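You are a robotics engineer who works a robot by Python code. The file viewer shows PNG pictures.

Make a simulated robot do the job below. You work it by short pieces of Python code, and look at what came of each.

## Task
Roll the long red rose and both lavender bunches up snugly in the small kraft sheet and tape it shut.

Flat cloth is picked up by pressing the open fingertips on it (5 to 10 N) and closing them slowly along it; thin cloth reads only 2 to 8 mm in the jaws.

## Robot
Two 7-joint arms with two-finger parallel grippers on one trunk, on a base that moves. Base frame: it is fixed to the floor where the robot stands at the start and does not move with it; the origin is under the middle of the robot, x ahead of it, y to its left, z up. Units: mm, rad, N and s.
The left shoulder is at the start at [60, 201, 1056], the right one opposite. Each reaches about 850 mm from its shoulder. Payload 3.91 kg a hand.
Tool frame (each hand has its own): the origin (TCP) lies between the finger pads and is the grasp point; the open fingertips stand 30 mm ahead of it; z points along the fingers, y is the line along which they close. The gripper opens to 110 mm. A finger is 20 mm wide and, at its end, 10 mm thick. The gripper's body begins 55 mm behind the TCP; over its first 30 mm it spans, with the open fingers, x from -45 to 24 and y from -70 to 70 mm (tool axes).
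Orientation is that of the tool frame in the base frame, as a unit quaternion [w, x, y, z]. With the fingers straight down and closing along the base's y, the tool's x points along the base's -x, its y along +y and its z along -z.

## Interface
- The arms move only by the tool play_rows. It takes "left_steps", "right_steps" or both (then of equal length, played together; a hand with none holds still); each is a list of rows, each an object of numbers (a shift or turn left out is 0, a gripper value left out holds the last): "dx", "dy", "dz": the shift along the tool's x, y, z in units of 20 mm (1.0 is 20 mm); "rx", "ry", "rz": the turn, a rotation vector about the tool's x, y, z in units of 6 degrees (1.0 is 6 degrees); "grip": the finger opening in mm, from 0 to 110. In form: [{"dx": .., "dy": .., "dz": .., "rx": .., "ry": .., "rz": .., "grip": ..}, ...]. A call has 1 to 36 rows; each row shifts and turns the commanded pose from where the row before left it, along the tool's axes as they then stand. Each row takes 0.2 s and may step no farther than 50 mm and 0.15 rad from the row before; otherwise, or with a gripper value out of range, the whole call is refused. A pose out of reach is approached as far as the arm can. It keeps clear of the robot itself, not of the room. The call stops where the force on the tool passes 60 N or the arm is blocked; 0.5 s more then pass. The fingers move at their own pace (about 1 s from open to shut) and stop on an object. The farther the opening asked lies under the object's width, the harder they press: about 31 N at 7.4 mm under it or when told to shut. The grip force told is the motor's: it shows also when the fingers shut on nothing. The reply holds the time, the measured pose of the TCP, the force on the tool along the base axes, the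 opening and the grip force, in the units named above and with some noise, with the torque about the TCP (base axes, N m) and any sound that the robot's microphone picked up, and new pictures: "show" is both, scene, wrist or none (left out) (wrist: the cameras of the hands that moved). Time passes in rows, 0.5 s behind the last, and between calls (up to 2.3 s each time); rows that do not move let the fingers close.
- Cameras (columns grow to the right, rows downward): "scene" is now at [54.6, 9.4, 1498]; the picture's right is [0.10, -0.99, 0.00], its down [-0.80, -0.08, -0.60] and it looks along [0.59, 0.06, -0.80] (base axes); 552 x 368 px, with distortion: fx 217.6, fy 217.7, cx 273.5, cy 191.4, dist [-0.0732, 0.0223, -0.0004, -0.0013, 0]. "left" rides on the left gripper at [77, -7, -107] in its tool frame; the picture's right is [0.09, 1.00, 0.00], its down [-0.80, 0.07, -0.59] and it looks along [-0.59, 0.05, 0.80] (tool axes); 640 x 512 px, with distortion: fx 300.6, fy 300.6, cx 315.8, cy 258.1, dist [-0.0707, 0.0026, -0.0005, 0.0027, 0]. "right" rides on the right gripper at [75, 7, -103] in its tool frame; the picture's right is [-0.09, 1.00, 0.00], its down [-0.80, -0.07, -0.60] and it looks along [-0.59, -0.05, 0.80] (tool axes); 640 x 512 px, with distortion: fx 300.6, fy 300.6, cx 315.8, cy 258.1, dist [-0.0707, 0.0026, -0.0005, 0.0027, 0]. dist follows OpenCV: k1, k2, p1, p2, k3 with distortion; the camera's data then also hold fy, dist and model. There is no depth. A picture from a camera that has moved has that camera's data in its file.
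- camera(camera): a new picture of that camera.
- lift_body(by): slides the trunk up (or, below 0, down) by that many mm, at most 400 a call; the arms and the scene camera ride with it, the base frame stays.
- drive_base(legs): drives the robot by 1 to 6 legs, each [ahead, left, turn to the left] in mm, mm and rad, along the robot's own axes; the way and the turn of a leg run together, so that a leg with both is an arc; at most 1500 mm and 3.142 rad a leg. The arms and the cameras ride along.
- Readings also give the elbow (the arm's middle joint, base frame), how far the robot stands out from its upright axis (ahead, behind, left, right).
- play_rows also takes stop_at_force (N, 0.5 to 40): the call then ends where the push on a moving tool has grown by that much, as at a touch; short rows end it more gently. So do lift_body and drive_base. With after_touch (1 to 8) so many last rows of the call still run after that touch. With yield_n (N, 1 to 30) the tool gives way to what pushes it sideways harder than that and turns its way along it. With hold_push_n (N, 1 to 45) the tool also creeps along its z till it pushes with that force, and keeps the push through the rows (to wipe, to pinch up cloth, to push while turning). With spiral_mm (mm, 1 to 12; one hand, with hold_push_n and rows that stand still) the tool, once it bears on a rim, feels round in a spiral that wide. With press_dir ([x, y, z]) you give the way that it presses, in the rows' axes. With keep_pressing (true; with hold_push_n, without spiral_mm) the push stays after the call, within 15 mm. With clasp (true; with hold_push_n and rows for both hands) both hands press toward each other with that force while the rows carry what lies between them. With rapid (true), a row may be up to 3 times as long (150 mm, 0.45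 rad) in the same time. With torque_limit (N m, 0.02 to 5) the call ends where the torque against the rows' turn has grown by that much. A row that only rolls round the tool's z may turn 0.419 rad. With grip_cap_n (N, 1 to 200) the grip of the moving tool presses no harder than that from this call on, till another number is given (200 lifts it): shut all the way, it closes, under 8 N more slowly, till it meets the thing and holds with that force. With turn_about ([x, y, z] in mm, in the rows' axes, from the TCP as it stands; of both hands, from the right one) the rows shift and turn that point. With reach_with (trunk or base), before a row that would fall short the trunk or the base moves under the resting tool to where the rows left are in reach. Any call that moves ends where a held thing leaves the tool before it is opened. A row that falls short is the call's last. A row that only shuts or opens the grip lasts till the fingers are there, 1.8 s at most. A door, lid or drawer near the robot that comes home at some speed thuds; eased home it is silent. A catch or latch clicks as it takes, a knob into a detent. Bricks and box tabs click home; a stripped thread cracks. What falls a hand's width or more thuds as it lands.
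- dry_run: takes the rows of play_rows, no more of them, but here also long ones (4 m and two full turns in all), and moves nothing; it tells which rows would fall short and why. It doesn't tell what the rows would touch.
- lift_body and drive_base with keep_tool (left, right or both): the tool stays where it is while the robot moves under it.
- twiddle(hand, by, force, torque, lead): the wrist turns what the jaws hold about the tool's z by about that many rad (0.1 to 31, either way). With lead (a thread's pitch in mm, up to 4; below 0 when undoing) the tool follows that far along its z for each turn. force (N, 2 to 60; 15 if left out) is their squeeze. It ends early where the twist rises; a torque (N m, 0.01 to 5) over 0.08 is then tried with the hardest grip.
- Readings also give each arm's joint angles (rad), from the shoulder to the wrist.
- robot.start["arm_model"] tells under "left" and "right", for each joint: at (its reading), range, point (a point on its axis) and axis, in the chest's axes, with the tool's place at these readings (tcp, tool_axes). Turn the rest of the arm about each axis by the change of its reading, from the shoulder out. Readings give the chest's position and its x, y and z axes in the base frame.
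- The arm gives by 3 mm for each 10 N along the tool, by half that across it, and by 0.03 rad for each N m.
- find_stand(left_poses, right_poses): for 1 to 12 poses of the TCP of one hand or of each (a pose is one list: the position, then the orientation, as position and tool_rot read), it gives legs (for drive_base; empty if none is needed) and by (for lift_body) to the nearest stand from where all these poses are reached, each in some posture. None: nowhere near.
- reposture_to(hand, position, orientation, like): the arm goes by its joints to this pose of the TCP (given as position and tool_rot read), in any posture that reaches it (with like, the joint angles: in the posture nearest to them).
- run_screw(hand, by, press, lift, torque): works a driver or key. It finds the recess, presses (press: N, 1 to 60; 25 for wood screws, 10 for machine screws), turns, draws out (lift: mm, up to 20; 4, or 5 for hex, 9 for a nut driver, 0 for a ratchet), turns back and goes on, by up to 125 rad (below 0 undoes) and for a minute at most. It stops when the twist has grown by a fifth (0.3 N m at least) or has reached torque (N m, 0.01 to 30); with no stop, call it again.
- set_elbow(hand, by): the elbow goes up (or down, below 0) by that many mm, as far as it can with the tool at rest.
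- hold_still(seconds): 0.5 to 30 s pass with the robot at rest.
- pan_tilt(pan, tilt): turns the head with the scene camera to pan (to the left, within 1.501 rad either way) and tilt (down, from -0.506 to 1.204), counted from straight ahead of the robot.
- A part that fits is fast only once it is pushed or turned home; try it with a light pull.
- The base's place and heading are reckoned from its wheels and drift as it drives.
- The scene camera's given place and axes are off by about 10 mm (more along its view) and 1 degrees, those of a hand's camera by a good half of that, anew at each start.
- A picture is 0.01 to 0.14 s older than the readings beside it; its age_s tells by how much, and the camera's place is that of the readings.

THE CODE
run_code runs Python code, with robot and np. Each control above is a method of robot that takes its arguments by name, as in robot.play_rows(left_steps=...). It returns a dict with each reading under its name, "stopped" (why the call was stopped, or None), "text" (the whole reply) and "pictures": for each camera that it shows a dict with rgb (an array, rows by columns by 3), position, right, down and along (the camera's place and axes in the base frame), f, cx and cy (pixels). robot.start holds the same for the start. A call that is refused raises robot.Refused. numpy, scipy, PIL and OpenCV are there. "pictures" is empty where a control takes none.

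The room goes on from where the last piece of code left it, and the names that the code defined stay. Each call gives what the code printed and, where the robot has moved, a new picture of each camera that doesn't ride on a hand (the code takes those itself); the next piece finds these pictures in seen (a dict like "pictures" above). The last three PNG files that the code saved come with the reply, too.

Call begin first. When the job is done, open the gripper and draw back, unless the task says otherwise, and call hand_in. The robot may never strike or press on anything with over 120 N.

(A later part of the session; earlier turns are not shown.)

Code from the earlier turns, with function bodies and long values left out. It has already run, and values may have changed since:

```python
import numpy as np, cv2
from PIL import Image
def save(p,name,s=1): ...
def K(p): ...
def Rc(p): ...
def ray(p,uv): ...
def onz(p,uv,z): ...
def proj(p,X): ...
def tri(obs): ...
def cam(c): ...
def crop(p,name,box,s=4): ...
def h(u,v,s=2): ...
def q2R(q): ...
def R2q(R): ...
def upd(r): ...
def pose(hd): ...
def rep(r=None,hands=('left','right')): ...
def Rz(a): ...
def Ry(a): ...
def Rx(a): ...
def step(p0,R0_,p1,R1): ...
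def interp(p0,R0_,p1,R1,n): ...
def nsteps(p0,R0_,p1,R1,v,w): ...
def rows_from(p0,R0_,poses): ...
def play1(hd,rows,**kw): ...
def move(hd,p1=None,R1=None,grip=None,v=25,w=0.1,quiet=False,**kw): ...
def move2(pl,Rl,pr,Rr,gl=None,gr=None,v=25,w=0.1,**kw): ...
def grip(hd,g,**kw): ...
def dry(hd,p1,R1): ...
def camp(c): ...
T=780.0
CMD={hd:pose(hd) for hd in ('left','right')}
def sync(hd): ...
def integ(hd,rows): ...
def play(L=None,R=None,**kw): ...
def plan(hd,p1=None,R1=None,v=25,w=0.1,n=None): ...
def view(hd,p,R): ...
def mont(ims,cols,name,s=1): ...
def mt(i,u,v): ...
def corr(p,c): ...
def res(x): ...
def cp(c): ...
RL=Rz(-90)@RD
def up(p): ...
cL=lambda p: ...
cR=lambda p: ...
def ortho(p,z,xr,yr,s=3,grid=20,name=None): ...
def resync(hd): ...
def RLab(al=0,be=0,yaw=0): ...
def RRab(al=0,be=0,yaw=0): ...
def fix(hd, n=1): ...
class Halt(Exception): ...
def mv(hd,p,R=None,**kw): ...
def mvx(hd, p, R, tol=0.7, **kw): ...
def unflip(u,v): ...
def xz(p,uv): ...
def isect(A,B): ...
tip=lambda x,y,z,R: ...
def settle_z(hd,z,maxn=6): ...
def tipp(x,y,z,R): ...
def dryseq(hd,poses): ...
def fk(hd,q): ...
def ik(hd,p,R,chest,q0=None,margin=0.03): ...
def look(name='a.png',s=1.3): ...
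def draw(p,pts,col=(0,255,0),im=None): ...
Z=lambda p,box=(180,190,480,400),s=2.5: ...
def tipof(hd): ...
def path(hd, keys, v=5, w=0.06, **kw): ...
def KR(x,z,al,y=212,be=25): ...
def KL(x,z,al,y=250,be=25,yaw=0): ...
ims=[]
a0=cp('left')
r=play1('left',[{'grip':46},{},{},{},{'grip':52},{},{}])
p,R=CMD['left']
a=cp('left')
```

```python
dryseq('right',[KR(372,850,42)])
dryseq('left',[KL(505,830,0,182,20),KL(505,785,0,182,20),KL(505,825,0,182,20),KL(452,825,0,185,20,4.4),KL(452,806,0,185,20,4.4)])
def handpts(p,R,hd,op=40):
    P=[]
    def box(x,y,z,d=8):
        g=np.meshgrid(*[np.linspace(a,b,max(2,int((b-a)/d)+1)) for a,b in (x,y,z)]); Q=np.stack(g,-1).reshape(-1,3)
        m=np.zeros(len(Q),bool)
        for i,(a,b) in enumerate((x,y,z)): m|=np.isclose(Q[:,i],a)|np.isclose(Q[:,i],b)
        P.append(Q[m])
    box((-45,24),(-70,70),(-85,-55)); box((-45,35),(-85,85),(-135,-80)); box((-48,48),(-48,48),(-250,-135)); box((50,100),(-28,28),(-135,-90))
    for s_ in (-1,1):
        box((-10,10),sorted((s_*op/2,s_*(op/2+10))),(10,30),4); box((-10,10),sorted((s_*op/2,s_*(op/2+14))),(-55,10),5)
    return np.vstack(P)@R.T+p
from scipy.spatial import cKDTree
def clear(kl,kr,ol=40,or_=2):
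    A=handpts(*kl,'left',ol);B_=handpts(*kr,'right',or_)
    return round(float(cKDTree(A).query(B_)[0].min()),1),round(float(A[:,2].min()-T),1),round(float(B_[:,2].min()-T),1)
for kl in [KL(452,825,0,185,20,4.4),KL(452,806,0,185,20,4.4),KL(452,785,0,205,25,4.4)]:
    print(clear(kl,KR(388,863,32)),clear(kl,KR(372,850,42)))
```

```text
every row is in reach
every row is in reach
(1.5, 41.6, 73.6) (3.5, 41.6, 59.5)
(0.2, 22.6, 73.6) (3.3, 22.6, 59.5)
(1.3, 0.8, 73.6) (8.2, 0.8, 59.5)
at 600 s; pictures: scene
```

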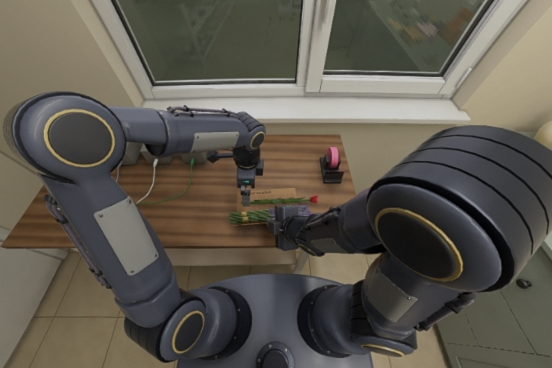

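```python
for kr in [KR(360,835,40),KR(352,820,35),KR(352,820,45),KR(345,805,40)]:
    print([clear(kl,kr) for kl in [KL(452,825,0,185,20,4.4),KL(452,806,0,185,20,4.4),KL(452,806,-12,185,20,4.4),KL(452,785,0,205,25,4.4)]]); dryseq('right',[kr])
```

```text
[(5.1, 41.6, 44.7), (4.8, 22.6, 44.7), (28.9, 16.4, 44.7), (16.8, 0.8, 44.7)]
right hand would fall short: row 1 (row 1: joint 4 at its end (1 is at the shoulder); short by 6.0 mm and 0.017 rad; the last pose is in reach with the trunk moved by -50.0 mm; with reach_with the robot looks for a place from which the rows are in reach)
[(6.6, 41.6, 30.2), (4.6, 22.6, 30.2), (30.6, 16.4, 30.2), (11.9, 0.8, 30.2)]
every row is in reach
[(25.4, 41.6, 29.2), (19.2, 22.6, 29.2), (48.2, 16.4, 29.2), (31.0, 0.8, 29.2)]
right hand would fall short: row 1 (row 1: joint 4 at its end (1 is at the shoulder); short by 24.0 mm and 0.087 rad; the last pose is in reach with the trunk moved by -150.0 mm; with reach_with the robot looks for a place from which the rows are in reach)
[(24.0, 41.6, 14.7), (21.6, 22.6, 14.7), (49.0, 16.4, 14.7), (26.5, 0.8, 14.7)]
right hand would fall short: row 1 (row 1: joint 4 at its end (1 is at the shoulder); short by 20.0 mm and 0.035 rad; the last pose is in reach with the trunk moved by -150.0 mm; with reach_with the robot looks for a place from which the rows are in reach)
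at 600 s; pictures: scene
```

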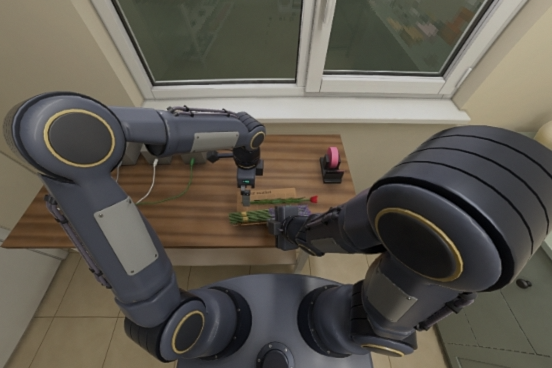

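```python
r=upd(robot.drive_base(legs=[[-80,0,0]],keep_tool='both')); rep(r); print(r['robot x, y, heading'],r['chest position']); sync('left');sync('right')
kr=KR(352,818,52,y=210); dryseq('right',[KR(368,845,42,y=210),kr])
print([clear(kl,kr) for kl in [KL(452,825,0,185,15,4.4),KL(452,806,0,185,15,4.4),KL(452,785,0,205,15,4.4),KL(452,806,0,180,0,4.4)]])
```

```text
left p [489.7 276.6 929.7] z [-0.    0.09 -1.  ] y [ 1.  0. -0.] F [-0.3, 1.0, -0.5] open 110.0 gf 0.1
right p [375.3 196.8 885.8] z [ 0.48  0.42 -0.77] y [-0.85 -0.01 -0.53] F [1.0, -0.7, 1.0] open 1.7 gf 15.6
[-15.7, 199.4, -0.005] [-12.7, 199.0, 1013.0]
every row is in reach
[(38.0, 42.4, 23.3), (29.9, 23.4, 23.3), (36.5, 2.4, 23.3), (26.5, 26.0, 23.3)]
at 603 s; pictures: scene
```

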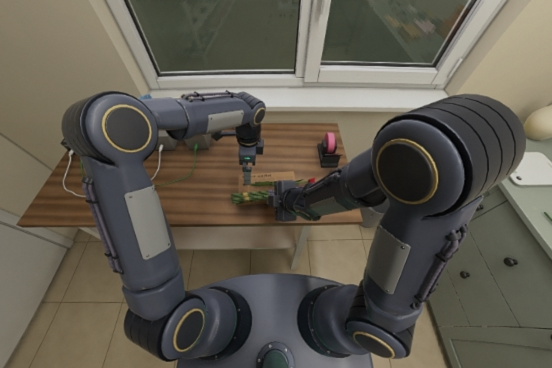

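```python
path('right',[KR(368,845,42,y=210),kr])
mv('left',[505,215,900],RL,grip=36)
mvx('left',[505,178,850],RL)
a=cp('left'); ortho(a,T+12,(400,590),(80,290),s=4,grid=20,name='b.png'); Image.fromarray(up(a)).save('a.png')
```

```text
right p [330.6 197.3 835.6] z [ 0.71  0.42 -0.56] y [-0.62  0.   -0.79] F [-0.2, -0.4, 0.2] open 1.7 gf 15.7
left p [507.2 213.8 900.4] z [ 0.  0. -1.] y [1. 0. 0.] F [0.2, 0.1, 0.0] open 92.9 gf 0.0
left p [506.4 177.9 849.2] z [ 0.  0. -1.] y [1. 0. 0.] F [0.0, 0.6, 0.2] open 60.0 gf 0.2
at 610 s; pictures: scene, b.png, a.png
```

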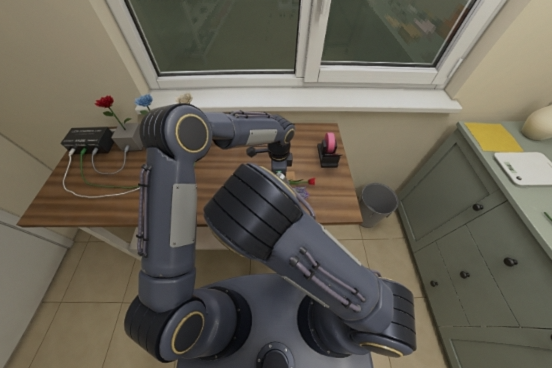

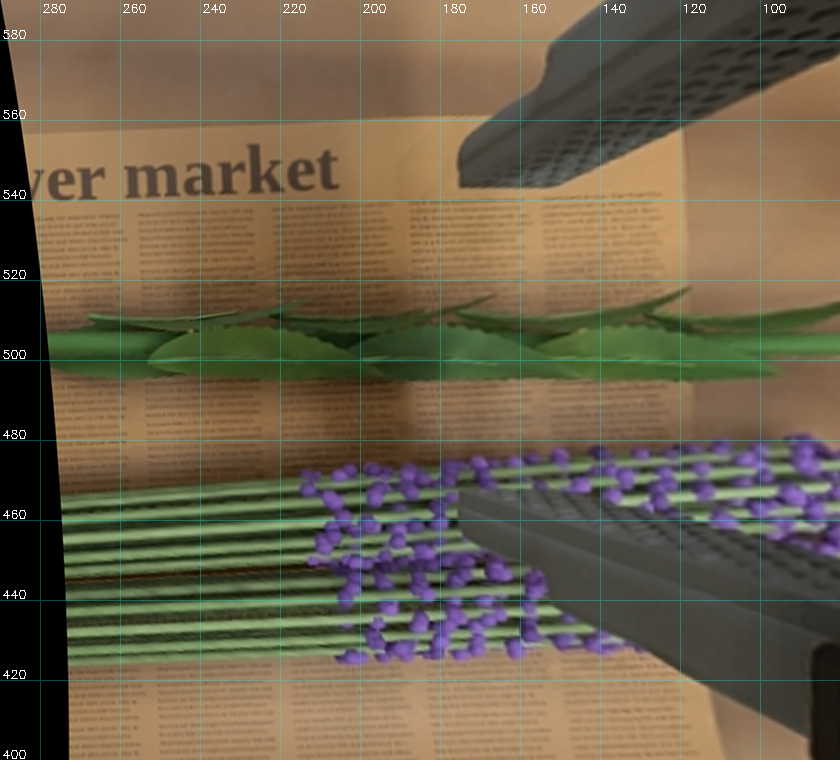

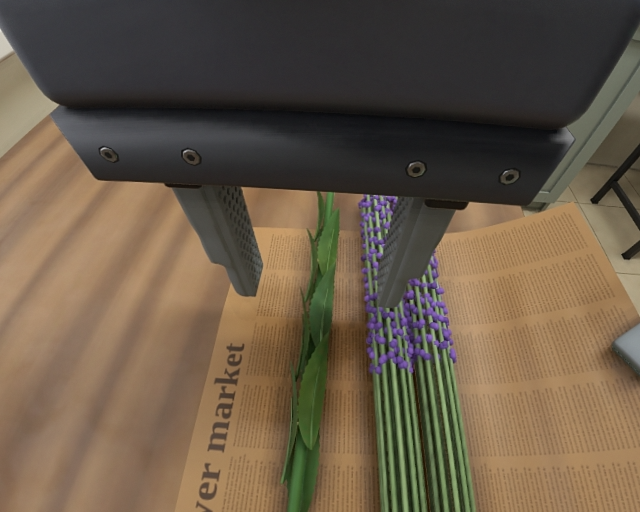

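```python
def setgrip(hd,g,cap=None,tol=1.5,n=8):
    kw={} if cap is None else {'grip_cap_n':cap}
    for k in range(n):
        r=play1(hd,[{'grip':g},{},{}],**kw)
        if abs(r[hd+'_opening']-g)<tol or r[hd+'_gripper_force']>2.5: break
    print(hd,'open',r[hd+'_opening'],'gf',r[hd+'_gripper_force']); return r
setgrip('left',34)
mvx('left',[504,176,825],RL,v=8)
settle_z('left',813.5)
r=play1('left',[{'grip':10}]+[{}]*4,grip_cap_n=11); rep(r,('left',))
p,R=CMD['left']; mv('left',p+[0,0,12],R,v=4)
Rp=RLab(0,0,3.8)
mv('left',[500,178,843],RL,v=4)
mvx('left',[450,184,843],Rp,v=6)
a0=cp('left')
settle_z('left',835.5)
a1=cp('left')
mont([up(a0),up(a1)],2,'a.png',1.2)
```

```text
left open 33.6 gf 0.0
left p [504.8 175.5 824.1] z [ 0. -0. -1.] y [1. 0. 0.] F [0.0, 0.1, -0.3] open 33.6 gf 0.0
left p [506.5 176.  813.7] z [ 0. -0. -1.] y [1. 0. 0.] F [0.0, -0.6, 0.5] open 33.5 gf 0.0
left p [504.5 176.1 813.1] z [ 0. -0. -1.] y [1. 0. 0.] F [0.6, -0.8, -0.1] open 19.2 gf 8.9
left p [504.2 176.4 825.1] z [ 0. -0. -1.] y [1. 0. 0.] F [0.1, 0.6, 0.2] open 19.2 gf 8.8
left p [500.4 177.2 841.3] z [ 0. -0. -1.] y [1. 0. 0.] F [0.0, -0.2, -0.4] open 19.2 gf 8.9
left p [450.6 183.7 842.5] z [ 0. -0. -1.] y [1.   0.07 0.  ] F [0.2, -0.2, -0.6] open 19.2 gf 8.2
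left p [450.6 182.9 835.7] z [ 0. -0. -1.] y [1.   0.07 0.  ] F [0.0, -0.1, -0.1] open 19.2 gf 9.6
at 626 s; pictures: scene, a.png
```

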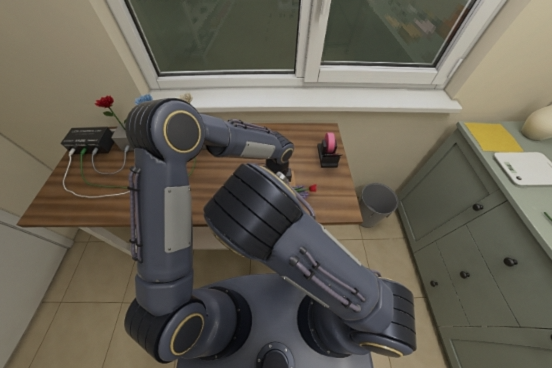

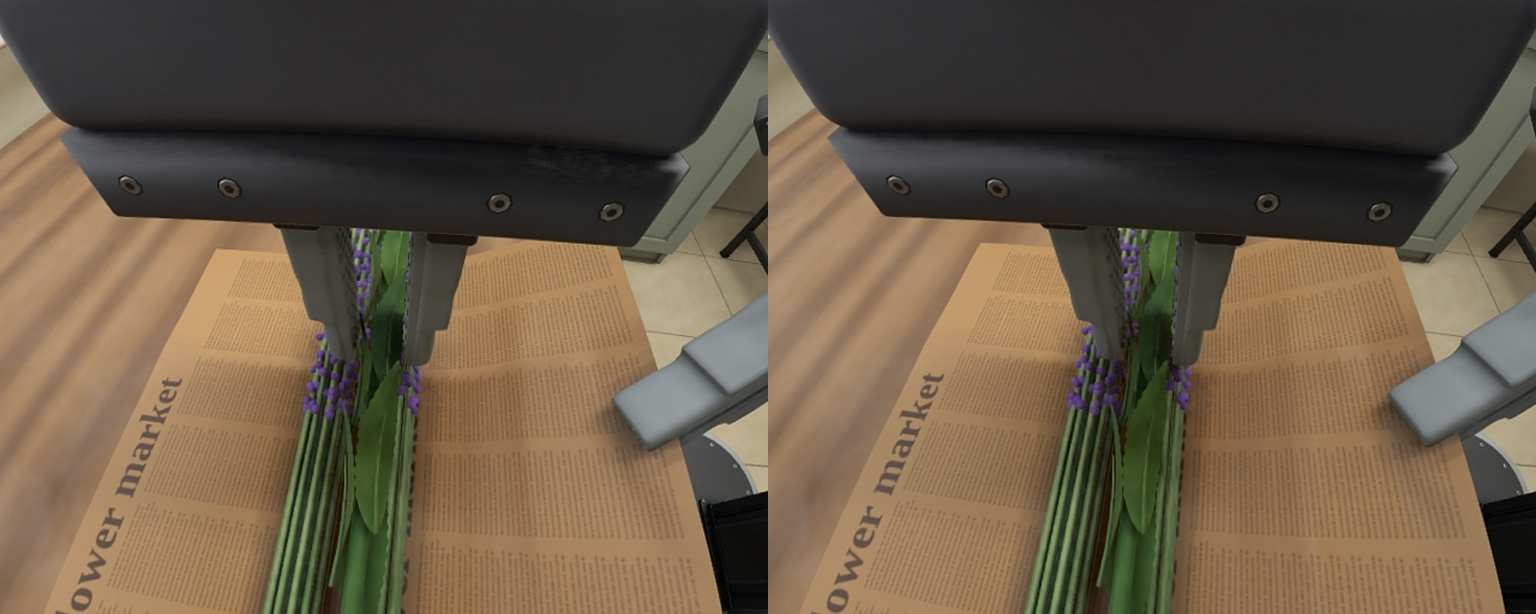

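```python
p,R=CMD['left']; mv('left',p+[1.5,0,-1.2],R,v=2)
r=play1('left',[{'grip':24},{},{},{},{'grip':32},{},{}]); rep(r,('left',))
p,R=CMD['left']; mv('left',p+[0,20,25],R,v=6,grip=58)
setgrip('left',58)
a0=cp('left')
ortho(a0,T+12,(400,590),(80,290),s=4,grid=20,name='b.png'); Image.fromarray(up(a0)).save('a.png')
```

```text
left p [450.2 183.1 836. ] z [ 0.  0. -1.] y [1.   0.07 0.  ] F [0.1, 0.1, 1.9] open 19.2 gf 9.4
left p [451.7 183.1 834.9] z [-0.  0. -1.] y [ 1.    0.07 -0.  ] F [0.0, 0.3, 0.8] open 32.4 gf 0.1
left p [450.8 202.3 860. ] z [-0.  0. -1.] y [ 1.    0.07 -0.  ] F [0.3, 0.2, 0.2] open 58.0 gf 0.0
left open 58.0 gf 0.0
at 632 s; pictures: scene, b.png, a.png
```

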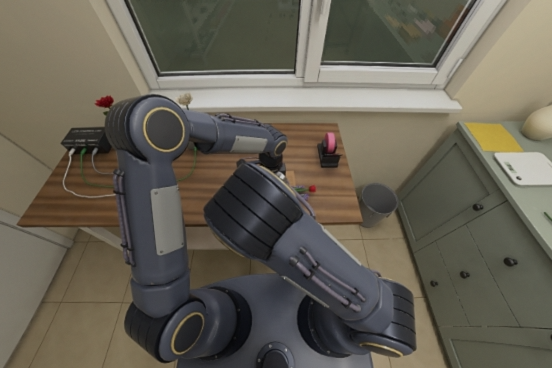

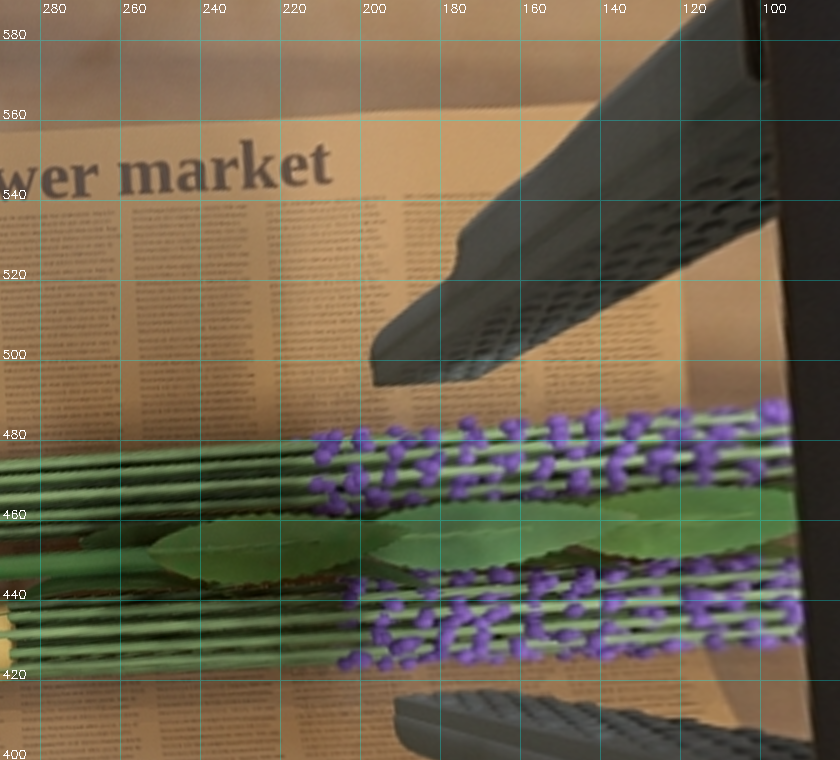

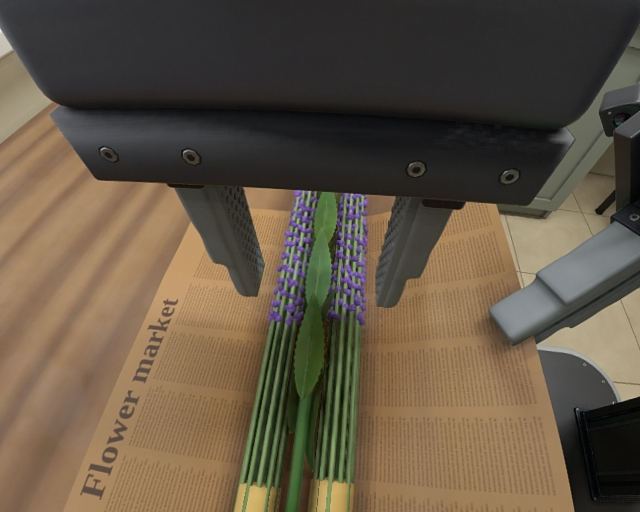

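```python
setgrip('left',70)
mvx('left',[452,200,835],Rp,v=6)
mv('left',[452,200,820],Rp,v=4)
settle_z('left',815)
for g in (62,56,50,44,36):
    r=play1('left',[{'grip':g},{},{}],grip_cap_n=7); print(r['left_opening'],r['left_gripper_force'],r['left_contact_force'])
p,R=CMD['left']; z0=pose('left')[0][2]; mv('left',p+[0,0,4],R,v=2)
a0=cp('left')
ortho(a0,T+16,(400,590),(80,290),s=4,grid=20,name='b.png'); Image.fromarray(up(a0)).save('a.png')
```

```text
left open 70.2 gf 0.0
left p [450.7 199.9 834.5] z [-0.  0. -1.] y [ 1.    0.07 -0.  ] F [-1.0, 0.4, -0.1] open 70.2 gf 0.1
left p [452.5 199.8 820.1] z [-0.  0. -1.] y [ 1.    0.07 -0.  ] F [0.0, -0.9, -0.6] open 70.2 gf 0.0
left p [450.7 199.3 815.1] z [-0. -0. -1.] y [ 1.    0.07 -0.  ] F [0.0, -0.1, 0.0] open 70.2 gf 0.0
63.8 0.0 [-0.3, -0.4, -0.7]
55.8 0.3 [-0.8, -0.2, 0.4]
51.6 0.1 [-0.3, -0.8, 0.5]
46.3 0.7 [0.4, -0.2, 0.0]
44.6 4.8 [0.2, 0.2, 1.9]
left p [450.7 199.4 817.5] z [-0.  0. -1.] y [1.   0.07 0.  ] F [-0.4, -0.4, -1.0] open 44.6 gf 4.9
at 651 s; pictures: scene, b.png, a.png
```

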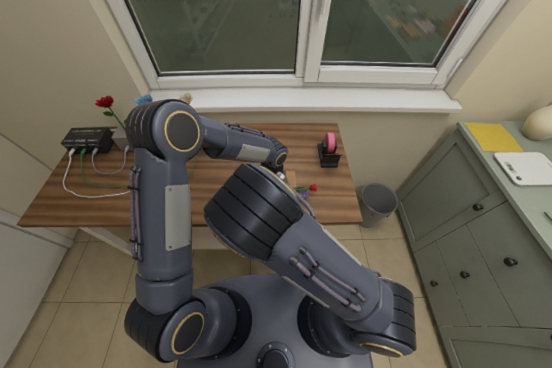

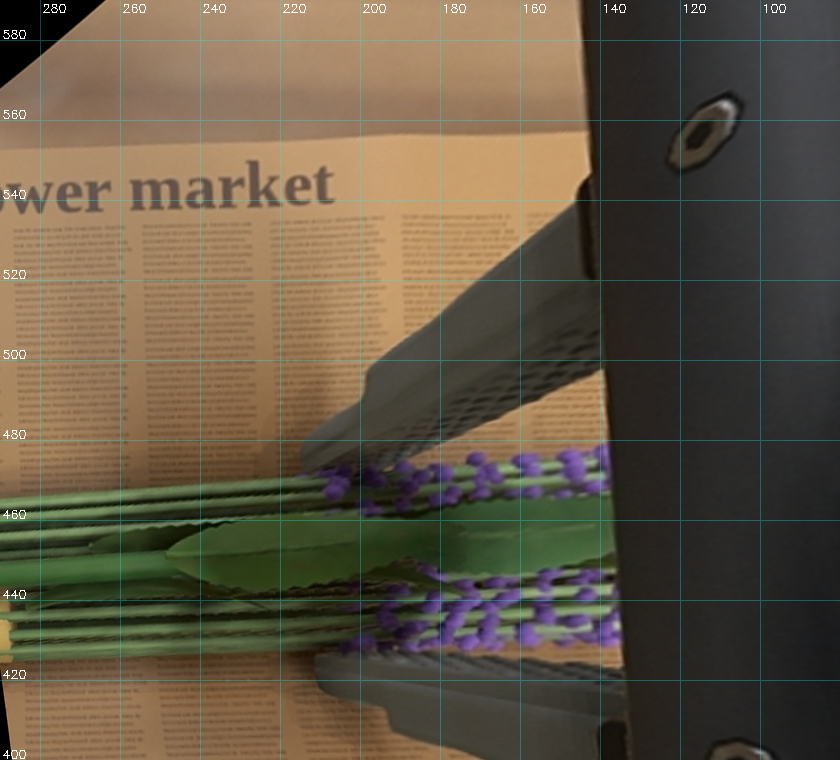

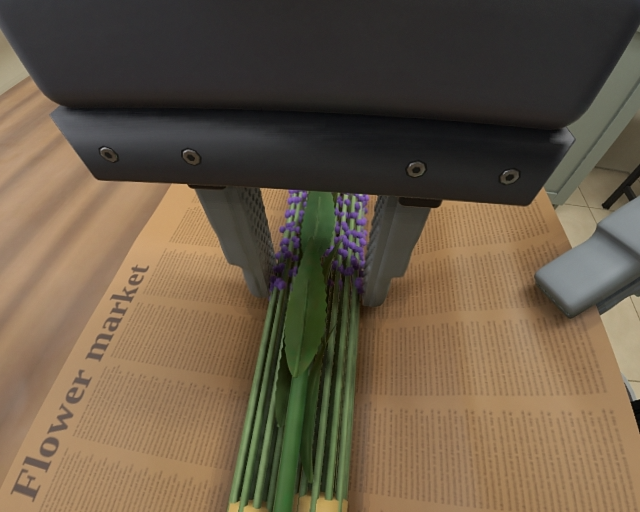

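```python
r=play1('left',[{'grip':30},{},{}],grip_cap_n=7); rep(r,('left',))
p,R=CMD['left']; mv('left',p+[0,0,3],R,v=2)
p,R=CMD['left']; mv('left',p+[20,1,0],R,v=3)
settle_z('left',816.5)
r=play1('left',[{'grip':49},{},{},{},{'grip':58},{},{}]); rep(r,('left',))
p,R=CMD['left']; mv('left',p+[0,0,50],R,v=8)
mv('left',[490,275,930],RLab(0,-5,0))
a=cp('left'); mont([ortho(a,T+1,(400,600),(80,380),s=2.8),ortho(a,T+12,(400,600),(80,380),s=2.8)],2,'b.png')
```

```text
left p [450.7 199.4 817.7] z [ 0.  0. -1.] y [1.   0.07 0.  ] F [0.2, 0.0, -0.2] open 44.5 gf 4.2
left p [451.3 199.7 821.7] z [ 0.  0. -1.] y [1.   0.07 0.  ] F [1.7, 0.6, -1.0] open 44.5 gf 4.7
left p [471.8 200.9 821.2] z [ 0.  0. -1.] y [1.   0.07 0.  ] F [-0.2, 0.7, 0.2] open 44.5 gf 4.7
left p [471.8 201.6 816.4] z [ 0.  0. -1.] y [1.   0.07 0.  ] F [-0.2, -0.2, -0.5] open 44.5 gf 4.3
left p [471.5 201.1 815.9] z [ 0.  0. -1.] y [1.   0.07 0.  ] F [0.1, 0.2, 0.5] open 57.3 gf 0.1
left p [471.8 199.8 865. ] z [ 0.  0. -1.] y [1.   0.07 0.  ] F [-0.1, -0.4, 0.2] open 57.3 gf 0.0
left p [491.2 277.  931.3] z [-0.    0.09 -1.  ] y [ 1. -0. -0.] F [0.8, -0.1, -0.3] open 57.3 gf 0.0
at 668 s; pictures: scene, b.png
```

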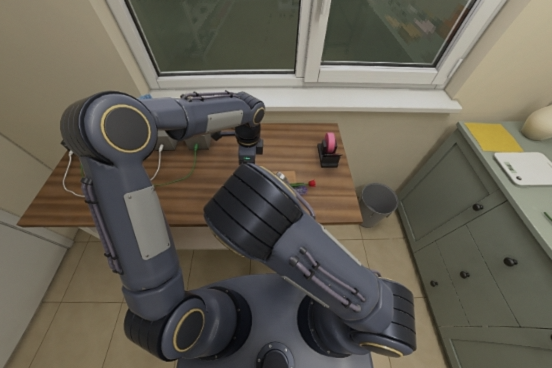

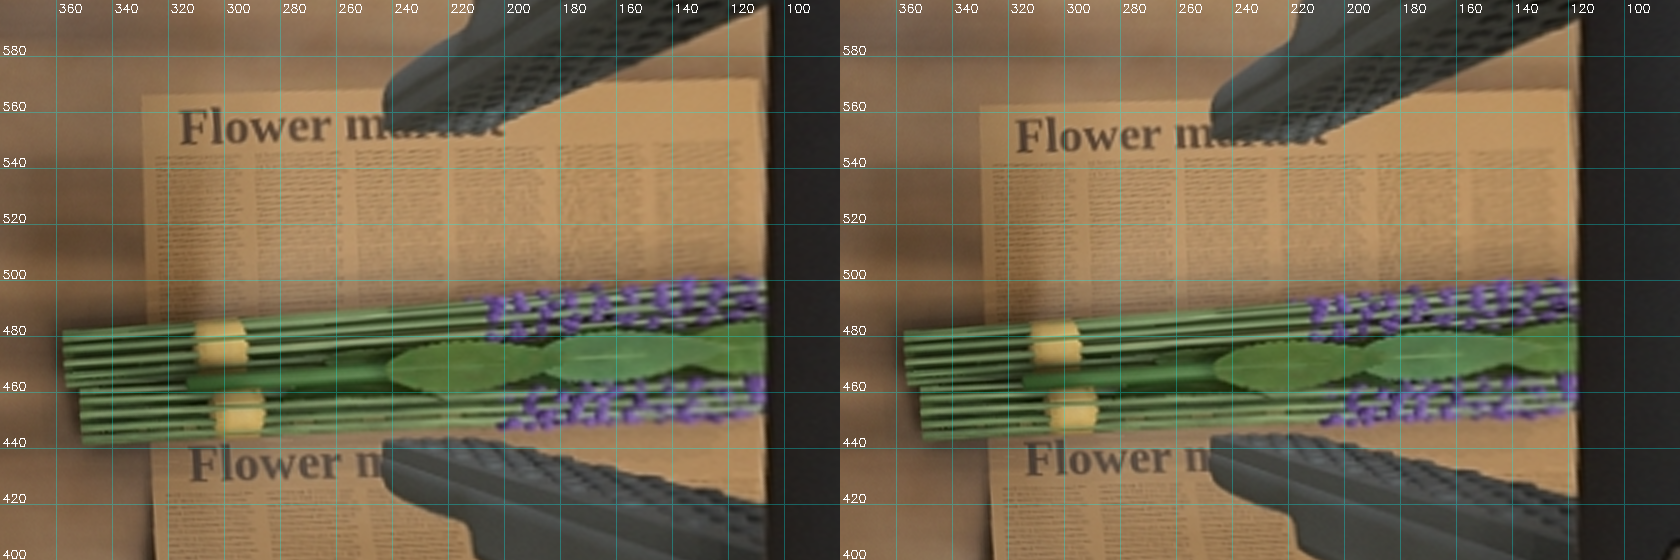

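```python
mv('left',[470,400,920],RLab(0,30,0),grip=110)
mv('left',[470,450,845],RLab(0,52,0))
path('right',[KR(368,845,42,y=210),KR(398,868,28,y=210)])
r=upd(robot.drive_base(legs=[[80,0,0]],keep_tool='both')); rep(r); print(r['robot x, y, heading'],r['chest position']); sync('left');sync('right')
dryseq('right',[KR(440,880,0,y=211),KR(488,870,-25,y=213),KR(513,849,-45,y=214),KR(523,826,-58,y=214)])
path('right',[KR(440,880,0,y=211)])
a0=cp('left')
path('right',[KR(486,869,-25,y=213)])
a1=cp('left')
mont([Z(a0,(170,170,470,400)),Z(a1,(170,170,470,400))],2,'a.png')
```

```text
left p [470.1 401.5 920. ] z [ 0.   -0.5  -0.87] y [ 1.   -0.    0.01] F [0.1, 0.3, 0.8] open 109.9 gf 0.1
left p [469.5 452.5 844.8] z [ 0.   -0.79 -0.61] y [1. 0. 0.] F [0.1, 0.1, -0.4] open 109.9 gf 0.0
right p [385.7 199.9 892.4] z [ 0.42  0.42 -0.8 ] y [-0.88  0.   -0.47] F [0.2, -0.3, 0.5] open 1.7 gf 15.2
left p [469.2 451.8 846. ] z [ 0.01 -0.79 -0.61] y [1. 0. 0.] F [0.5, -0.3, -0.8] open 109.9 gf 0.0
right p [384.4 197.9 893.1] z [ 0.43  0.42 -0.8 ] y [-0.88  0.   -0.47] F [-0.6, 0.0, -0.1] open 1.7 gf 15.4
[65.7, 198.9, -0.009] [64.6, 200.4, 1013.2]
every row is in reach
right p [439.1 199.2 906.3] z [ 0.    0.42 -0.91] y [-1. -0. -0.] F [0.9, 0.3, 0.9] open 1.7 gf 15.6
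right p [497.  201.1 892.2] z [-0.39  0.42 -0.82] y [-0.91 -0.01  0.42] F [0.8, 0.0, 0.4] open 1.7 gf 15.5
at 683 s; pictures: scene, a.png
```

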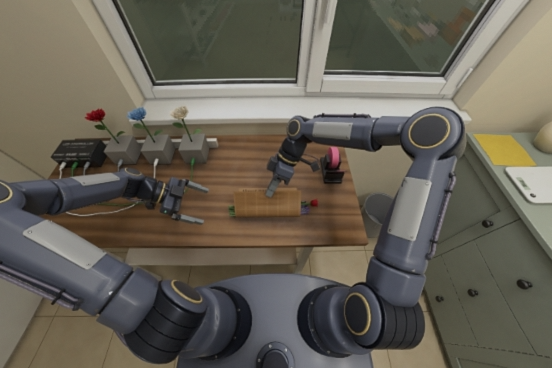

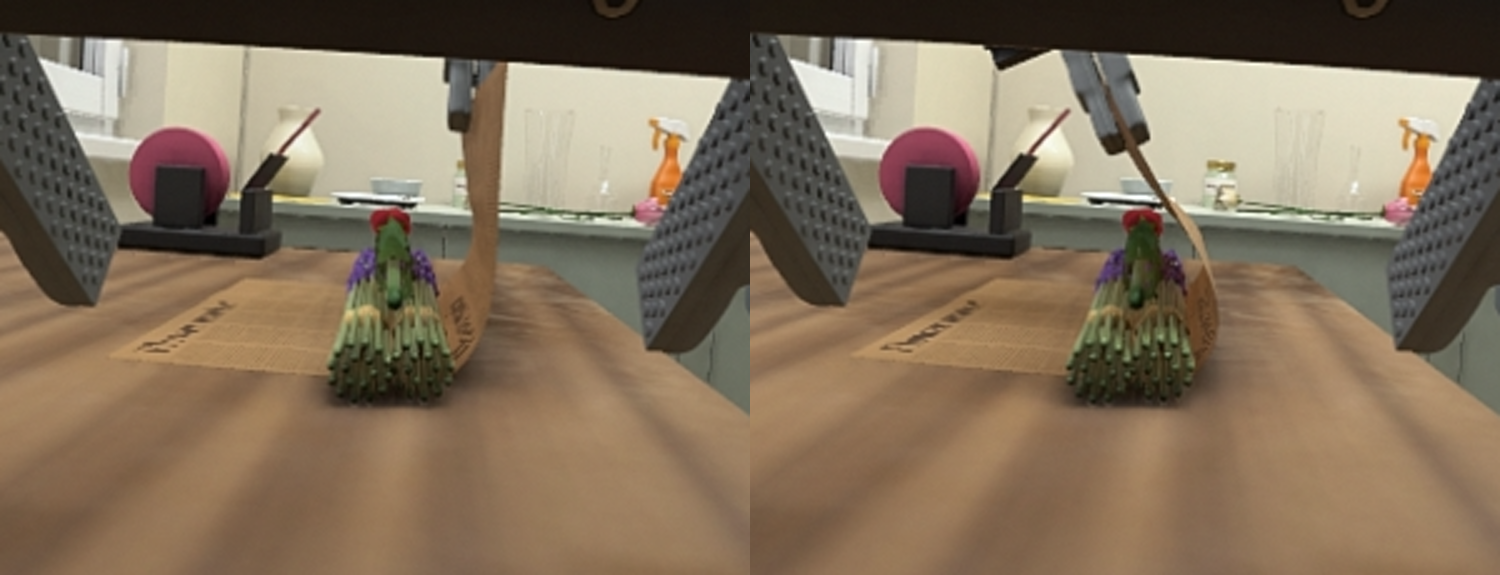

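```python
path('right',[KR(511,848,-45,y=214)],v=4)
a0=cp('left')
path('right',[KR(521,827,-56,y=214)],v=4)
a1=cp('left');b1=cp('right')
mont([Z(a0,(170,170,470,400)),Z(a1,(170,170,470,400))],2,'a.png'); Image.fromarray(up(b1)).save('b.png')
```

```text
right p [530.5 201.5 865.8] z [-0.64  0.42 -0.64] y [-0.71 -0.    0.71] F [0.2, 0.3, 0.4] open 1.7 gf 15.5
right p [543.3 202.5 842.6] z [-0.75  0.42 -0.51] y [-0.56 -0.01  0.83] F [0.8, -0.3, -0.4] open 1.7 gf 16.2
at 688 s; pictures: scene, a.png, b.png
```

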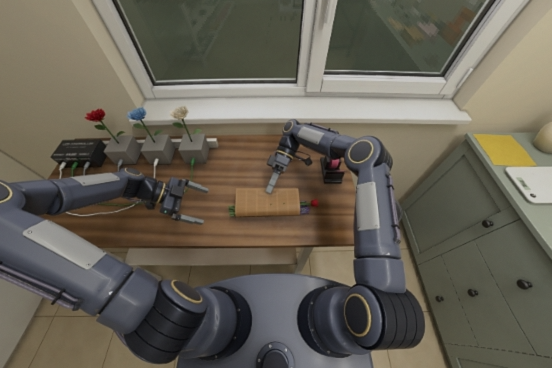

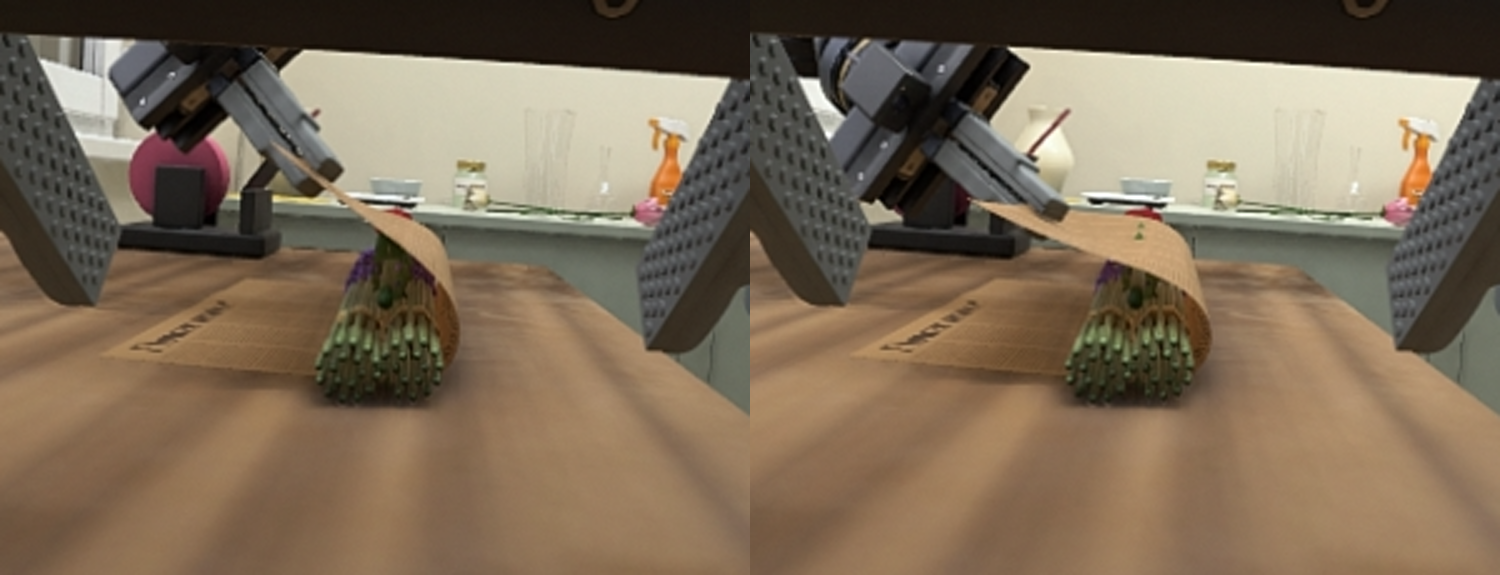

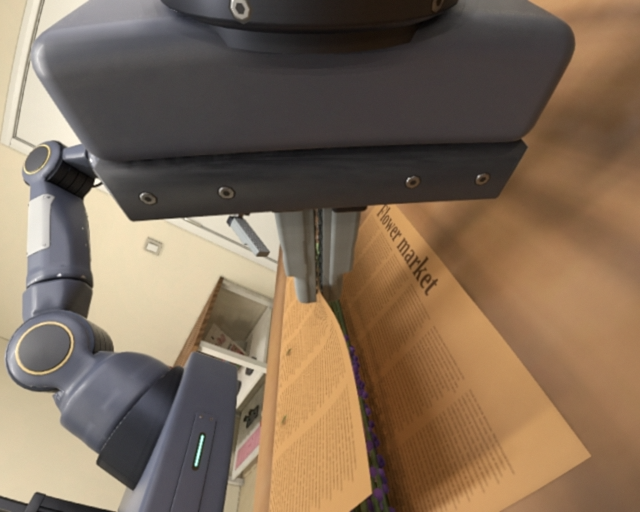

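```python
kr=pose('right')
for y in (225,232,240,250):
    print(y,[clear(KL(473,z,0,y,b_,2.5),kr,54) for b_ in (10,20,25) for z in (830,815)])
im=draw(a1,[[x,329,781] for x in range(440,580,10)]); im=draw(a1,[[462,350,792],[484,350,792],[472,312,803]],(255,0,0),im)
Image.fromarray(cv2.resize(im[::-1,::-1][220:360,200:400],None,fx=6,fy=6,interpolation=cv2.INTER_CUBIC)).save('b.png')
def ony(p,uv,y):
    d=ray(p,uv); o=p['position']; return (o+d*(y-o[1])/d[1]).round(1)
```

```text
225 [(5.1, 48.3, 24.3), (1.9, 33.3, 24.3), (5.2, 46.6, 24.3), (4.3, 31.6, 24.3), (5.6, 45.8, 24.3), (4.8, 30.8, 24.3)]
232 [(6.3, 48.3, 24.3), (2.5, 33.3, 24.3), (8.0, 46.6, 24.3), (8.3, 31.6, 24.3), (8.1, 45.8, 24.3), (10.1, 30.8, 24.3)]
240 [(7.4, 48.3, 24.3), (2.4, 33.3, 24.3), (12.3, 46.6, 24.3), (15.7, 31.6, 24.3), (12.3, 45.8, 24.3), (17.6, 30.8, 24.3)]
250 [(11.2, 48.3, 24.3), (10.4, 33.3, 24.3), (20.4, 46.6, 24.3), (25.0, 31.6, 24.3), (20.5, 45.8, 24.3), (25.3, 30.8, 24.3)]
at 688 s; pictures: b.png
```

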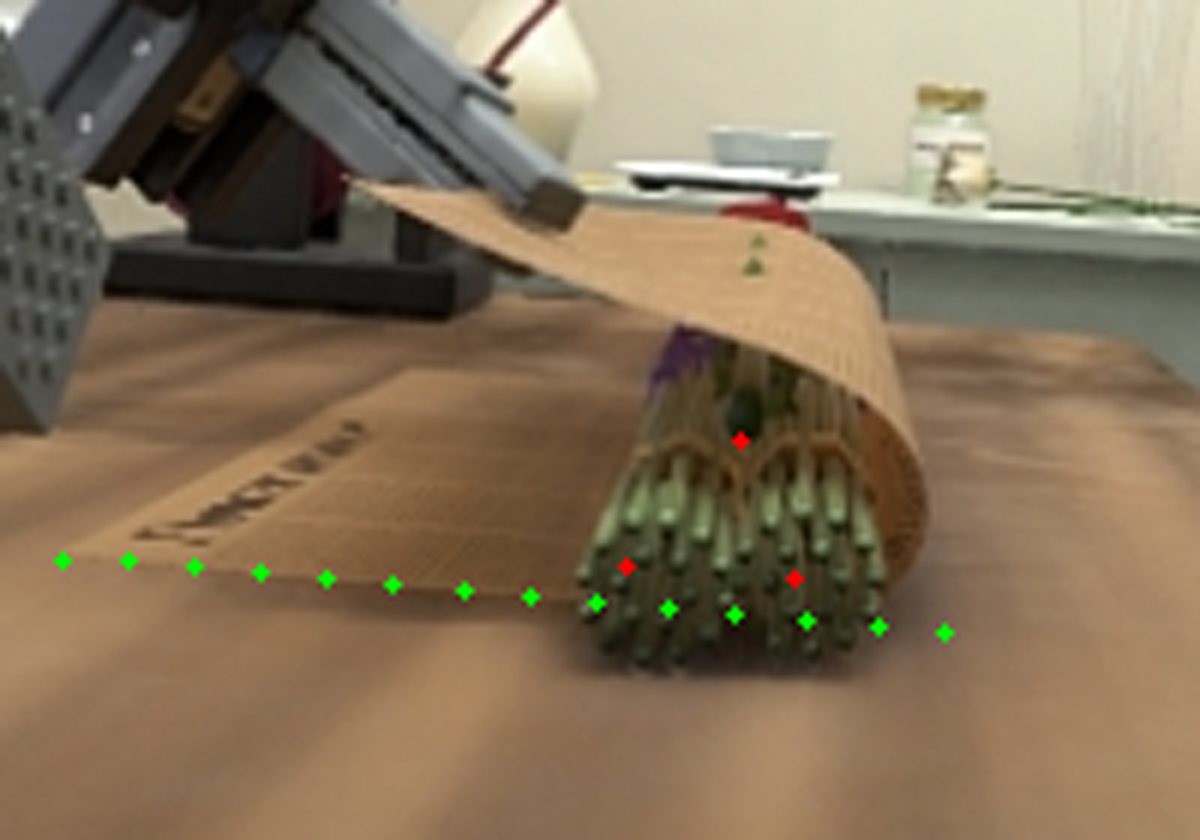

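```python
mv('left',[470,400,920],RLab(0,30,0),grip=62,grip_cap_n=200)
mv('left',*KL(474,870,0,255,22,1.5))
mvx('left',*KL(474,838,0,243,22,1.5),v=8)
mv('left',*KL(474,826,0,241,22,1.5),v=3)
a0=cp('left')
kl=KL(474,812,0,241,22,1.5); kr=KR(522,815,-50,y=214); print(clear(kl,kr,62))
r=move2(*kl,*kr,v=2.5,w=0.03)
a,b=look()
```

```text
left p [468.9 399.2 920.5] z [ 0.   -0.5  -0.87] y [1. 0. 0.] F [-0.3, -0.1, -0.8] open 61.7 gf 0.1
left p [471.1 266.8 897.8] z [ 0.01 -0.37 -0.93] y [ 1.    0.02 -0.  ] F [0.9, -0.5, 0.6] open 61.7 gf 0.1
left p [473.8 253.8 866.2] z [ 0.01 -0.37 -0.93] y [ 1.    0.02 -0.  ] F [-0.4, -0.6, 0.0] open 61.7 gf 0.1
left p [472.4 252.  852.6] z [ 0.01 -0.37 -0.93] y [1.   0.02 0.  ] F [-0.3, -0.4, -0.2] open 61.7 gf 0.1
(13.1, 28.3, 23.9)
left p [473.4 251.6 839. ] z [ 0.01 -0.37 -0.93] y [1.   0.02 0.  ] F [-0.3, 0.3, 0.5] open 61.7 gf 0.1
right p [541.4 202.5 832.3] z [-0.7   0.42 -0.58] y [-0.64 -0.    0.77] F [-0.9, 0.4, -0.1] open 1.7 gf 15.7
at 695 s; pictures: scene, a.png
```

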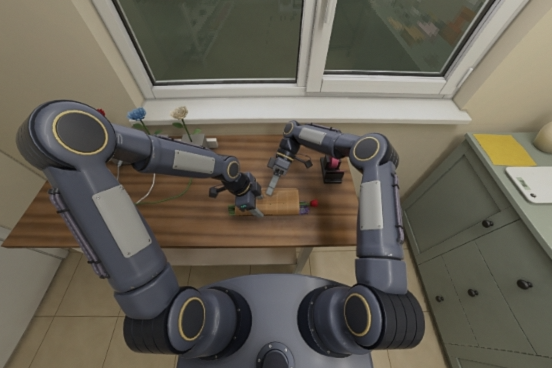

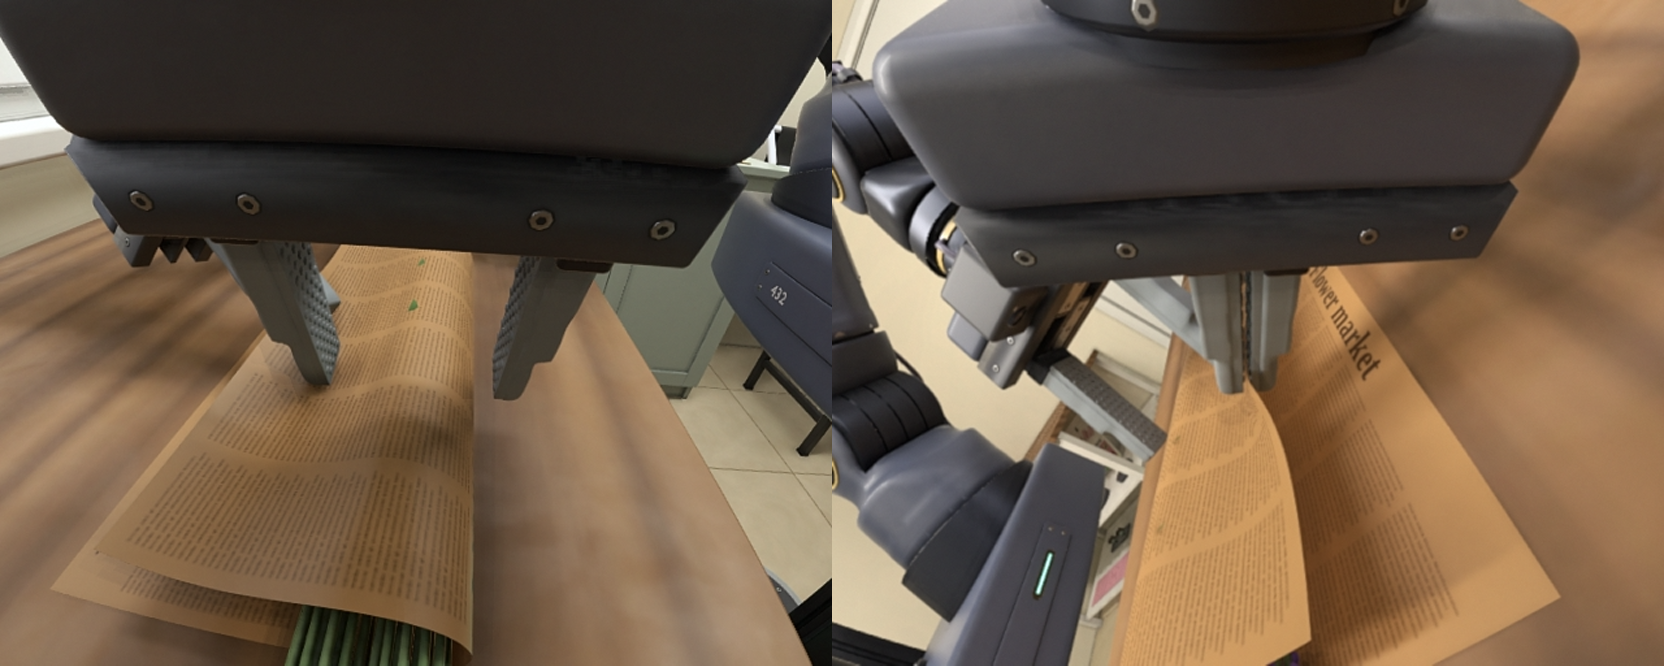

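```python
r=play1('right',[{'grip':10},{},{},{}])
p,R=CMD['right']; mv('right',p-30*R[:,2],R,v=5)
p,R=CMD['right']; mv('right',p+[0,-30,50],RRab(-30,25),v=15)
mv('right',[480,10,920],RRab(0,35),grip=110,grip_cap_n=200)
mv('right',[474,-12,850],RRab(0,52))
a,b=look(); Image.fromarray(Z(b,(200,200,440,400),4)).save('b.png')
```

```text
right p [565.4 188.4 848.1] z [-0.7   0.42 -0.58] y [-0.64 -0.    0.77] F [-0.6, 0.1, -0.6] open 9.3 gf 0.1
right p [564.2 159.4 899. ] z [-0.45  0.42 -0.78] y [-0.87 -0.    0.5 ] F [0.4, -0.9, -0.1] open 9.3 gf 0.0
right p [479.8  10.  920.1] z [-0.    0.58 -0.82] y [-1.   -0.01 -0.  ] F [0.0, 0.2, 0.8] open 109.8 gf 0.0
right p [474.3 -13.1 848.5] z [-0.    0.79 -0.61] y [-1.   -0.01  0.  ] F [-0.5, 1.0, -0.3] open 109.8 gf 0.0
at 703 s; pictures: scene, a.png, b.png
```

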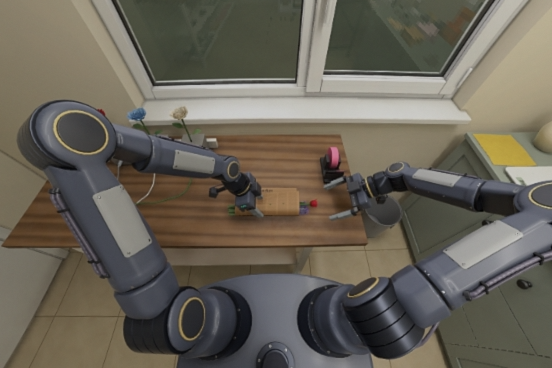

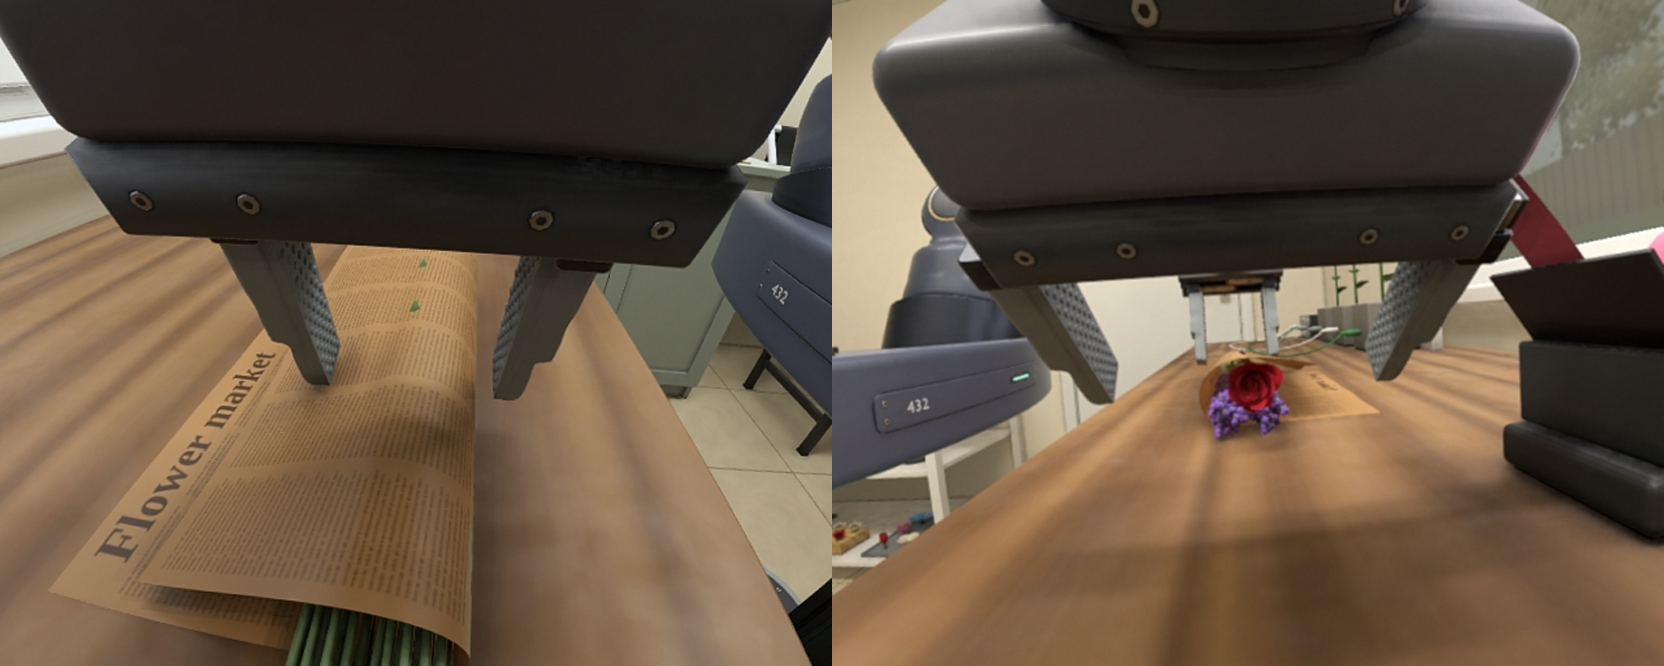

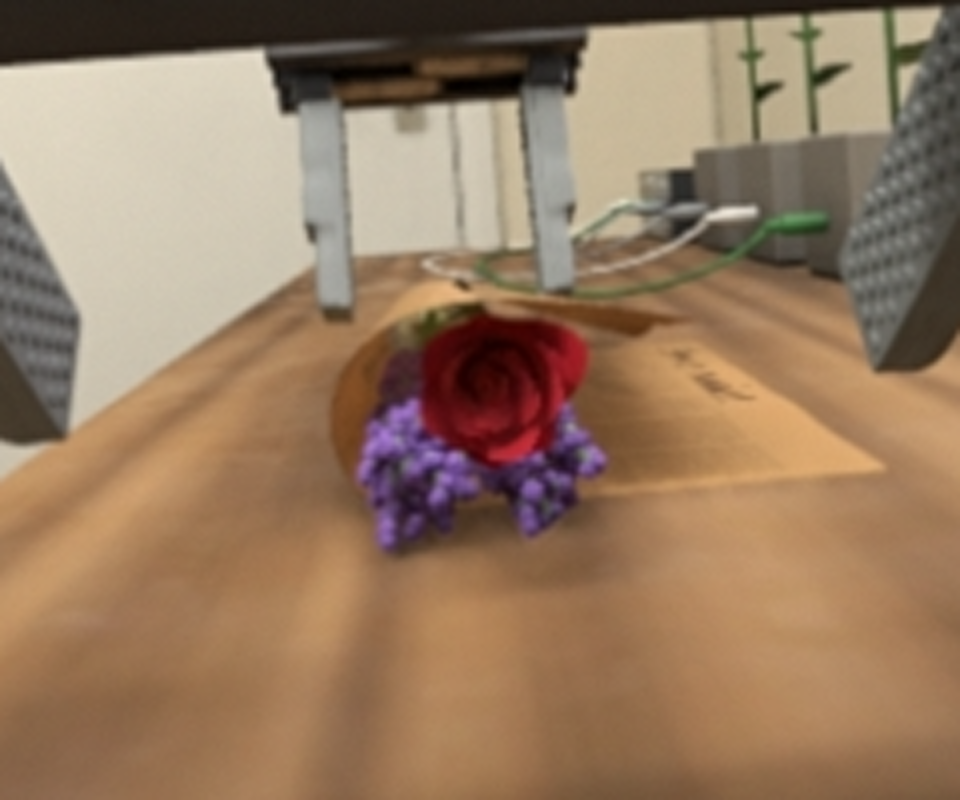

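```python
path('left',[KL(474,808,0,232,8,1.5)],v=2.5,w=0.04)
path('left',[KL(473,797,0,225,3,1.5)],v=2.5,w=0.04)
b0=cp('right');a0=cp('left')
r=play1('left',[{'grip':56},{},{}])
path('left',[KL(473,787,0,222,2,1.5)],v=2)
b=cp('right');a=cp('left')
mont([Z(b0,(220,230,420,380),3.5),Z(b,(220,230,420,380),3.5)],2,'b.png'); mont([up(a0),up(a)],2,'a.png',1.2)
```

```text
left p [473.6 235.8 837.5] z [ 0.   -0.13 -0.99] y [ 1.    0.02 -0.  ] F [0.0, -0.1, -0.3] open 61.7 gf 0.0
left p [472.4 226.6 825.1] z [-0.   -0.05 -1.  ] y [ 1.    0.02 -0.  ] F [0.1, -0.7, -0.5] open 61.7 gf 0.0
left p [471.1 222.  814.9] z [ 0.01 -0.03 -1.  ] y [1.   0.03 0.01] F [0.8, -0.3, 2.4] open 55.5 gf 0.0
at 709 s; pictures: scene, b.png, a.png
```

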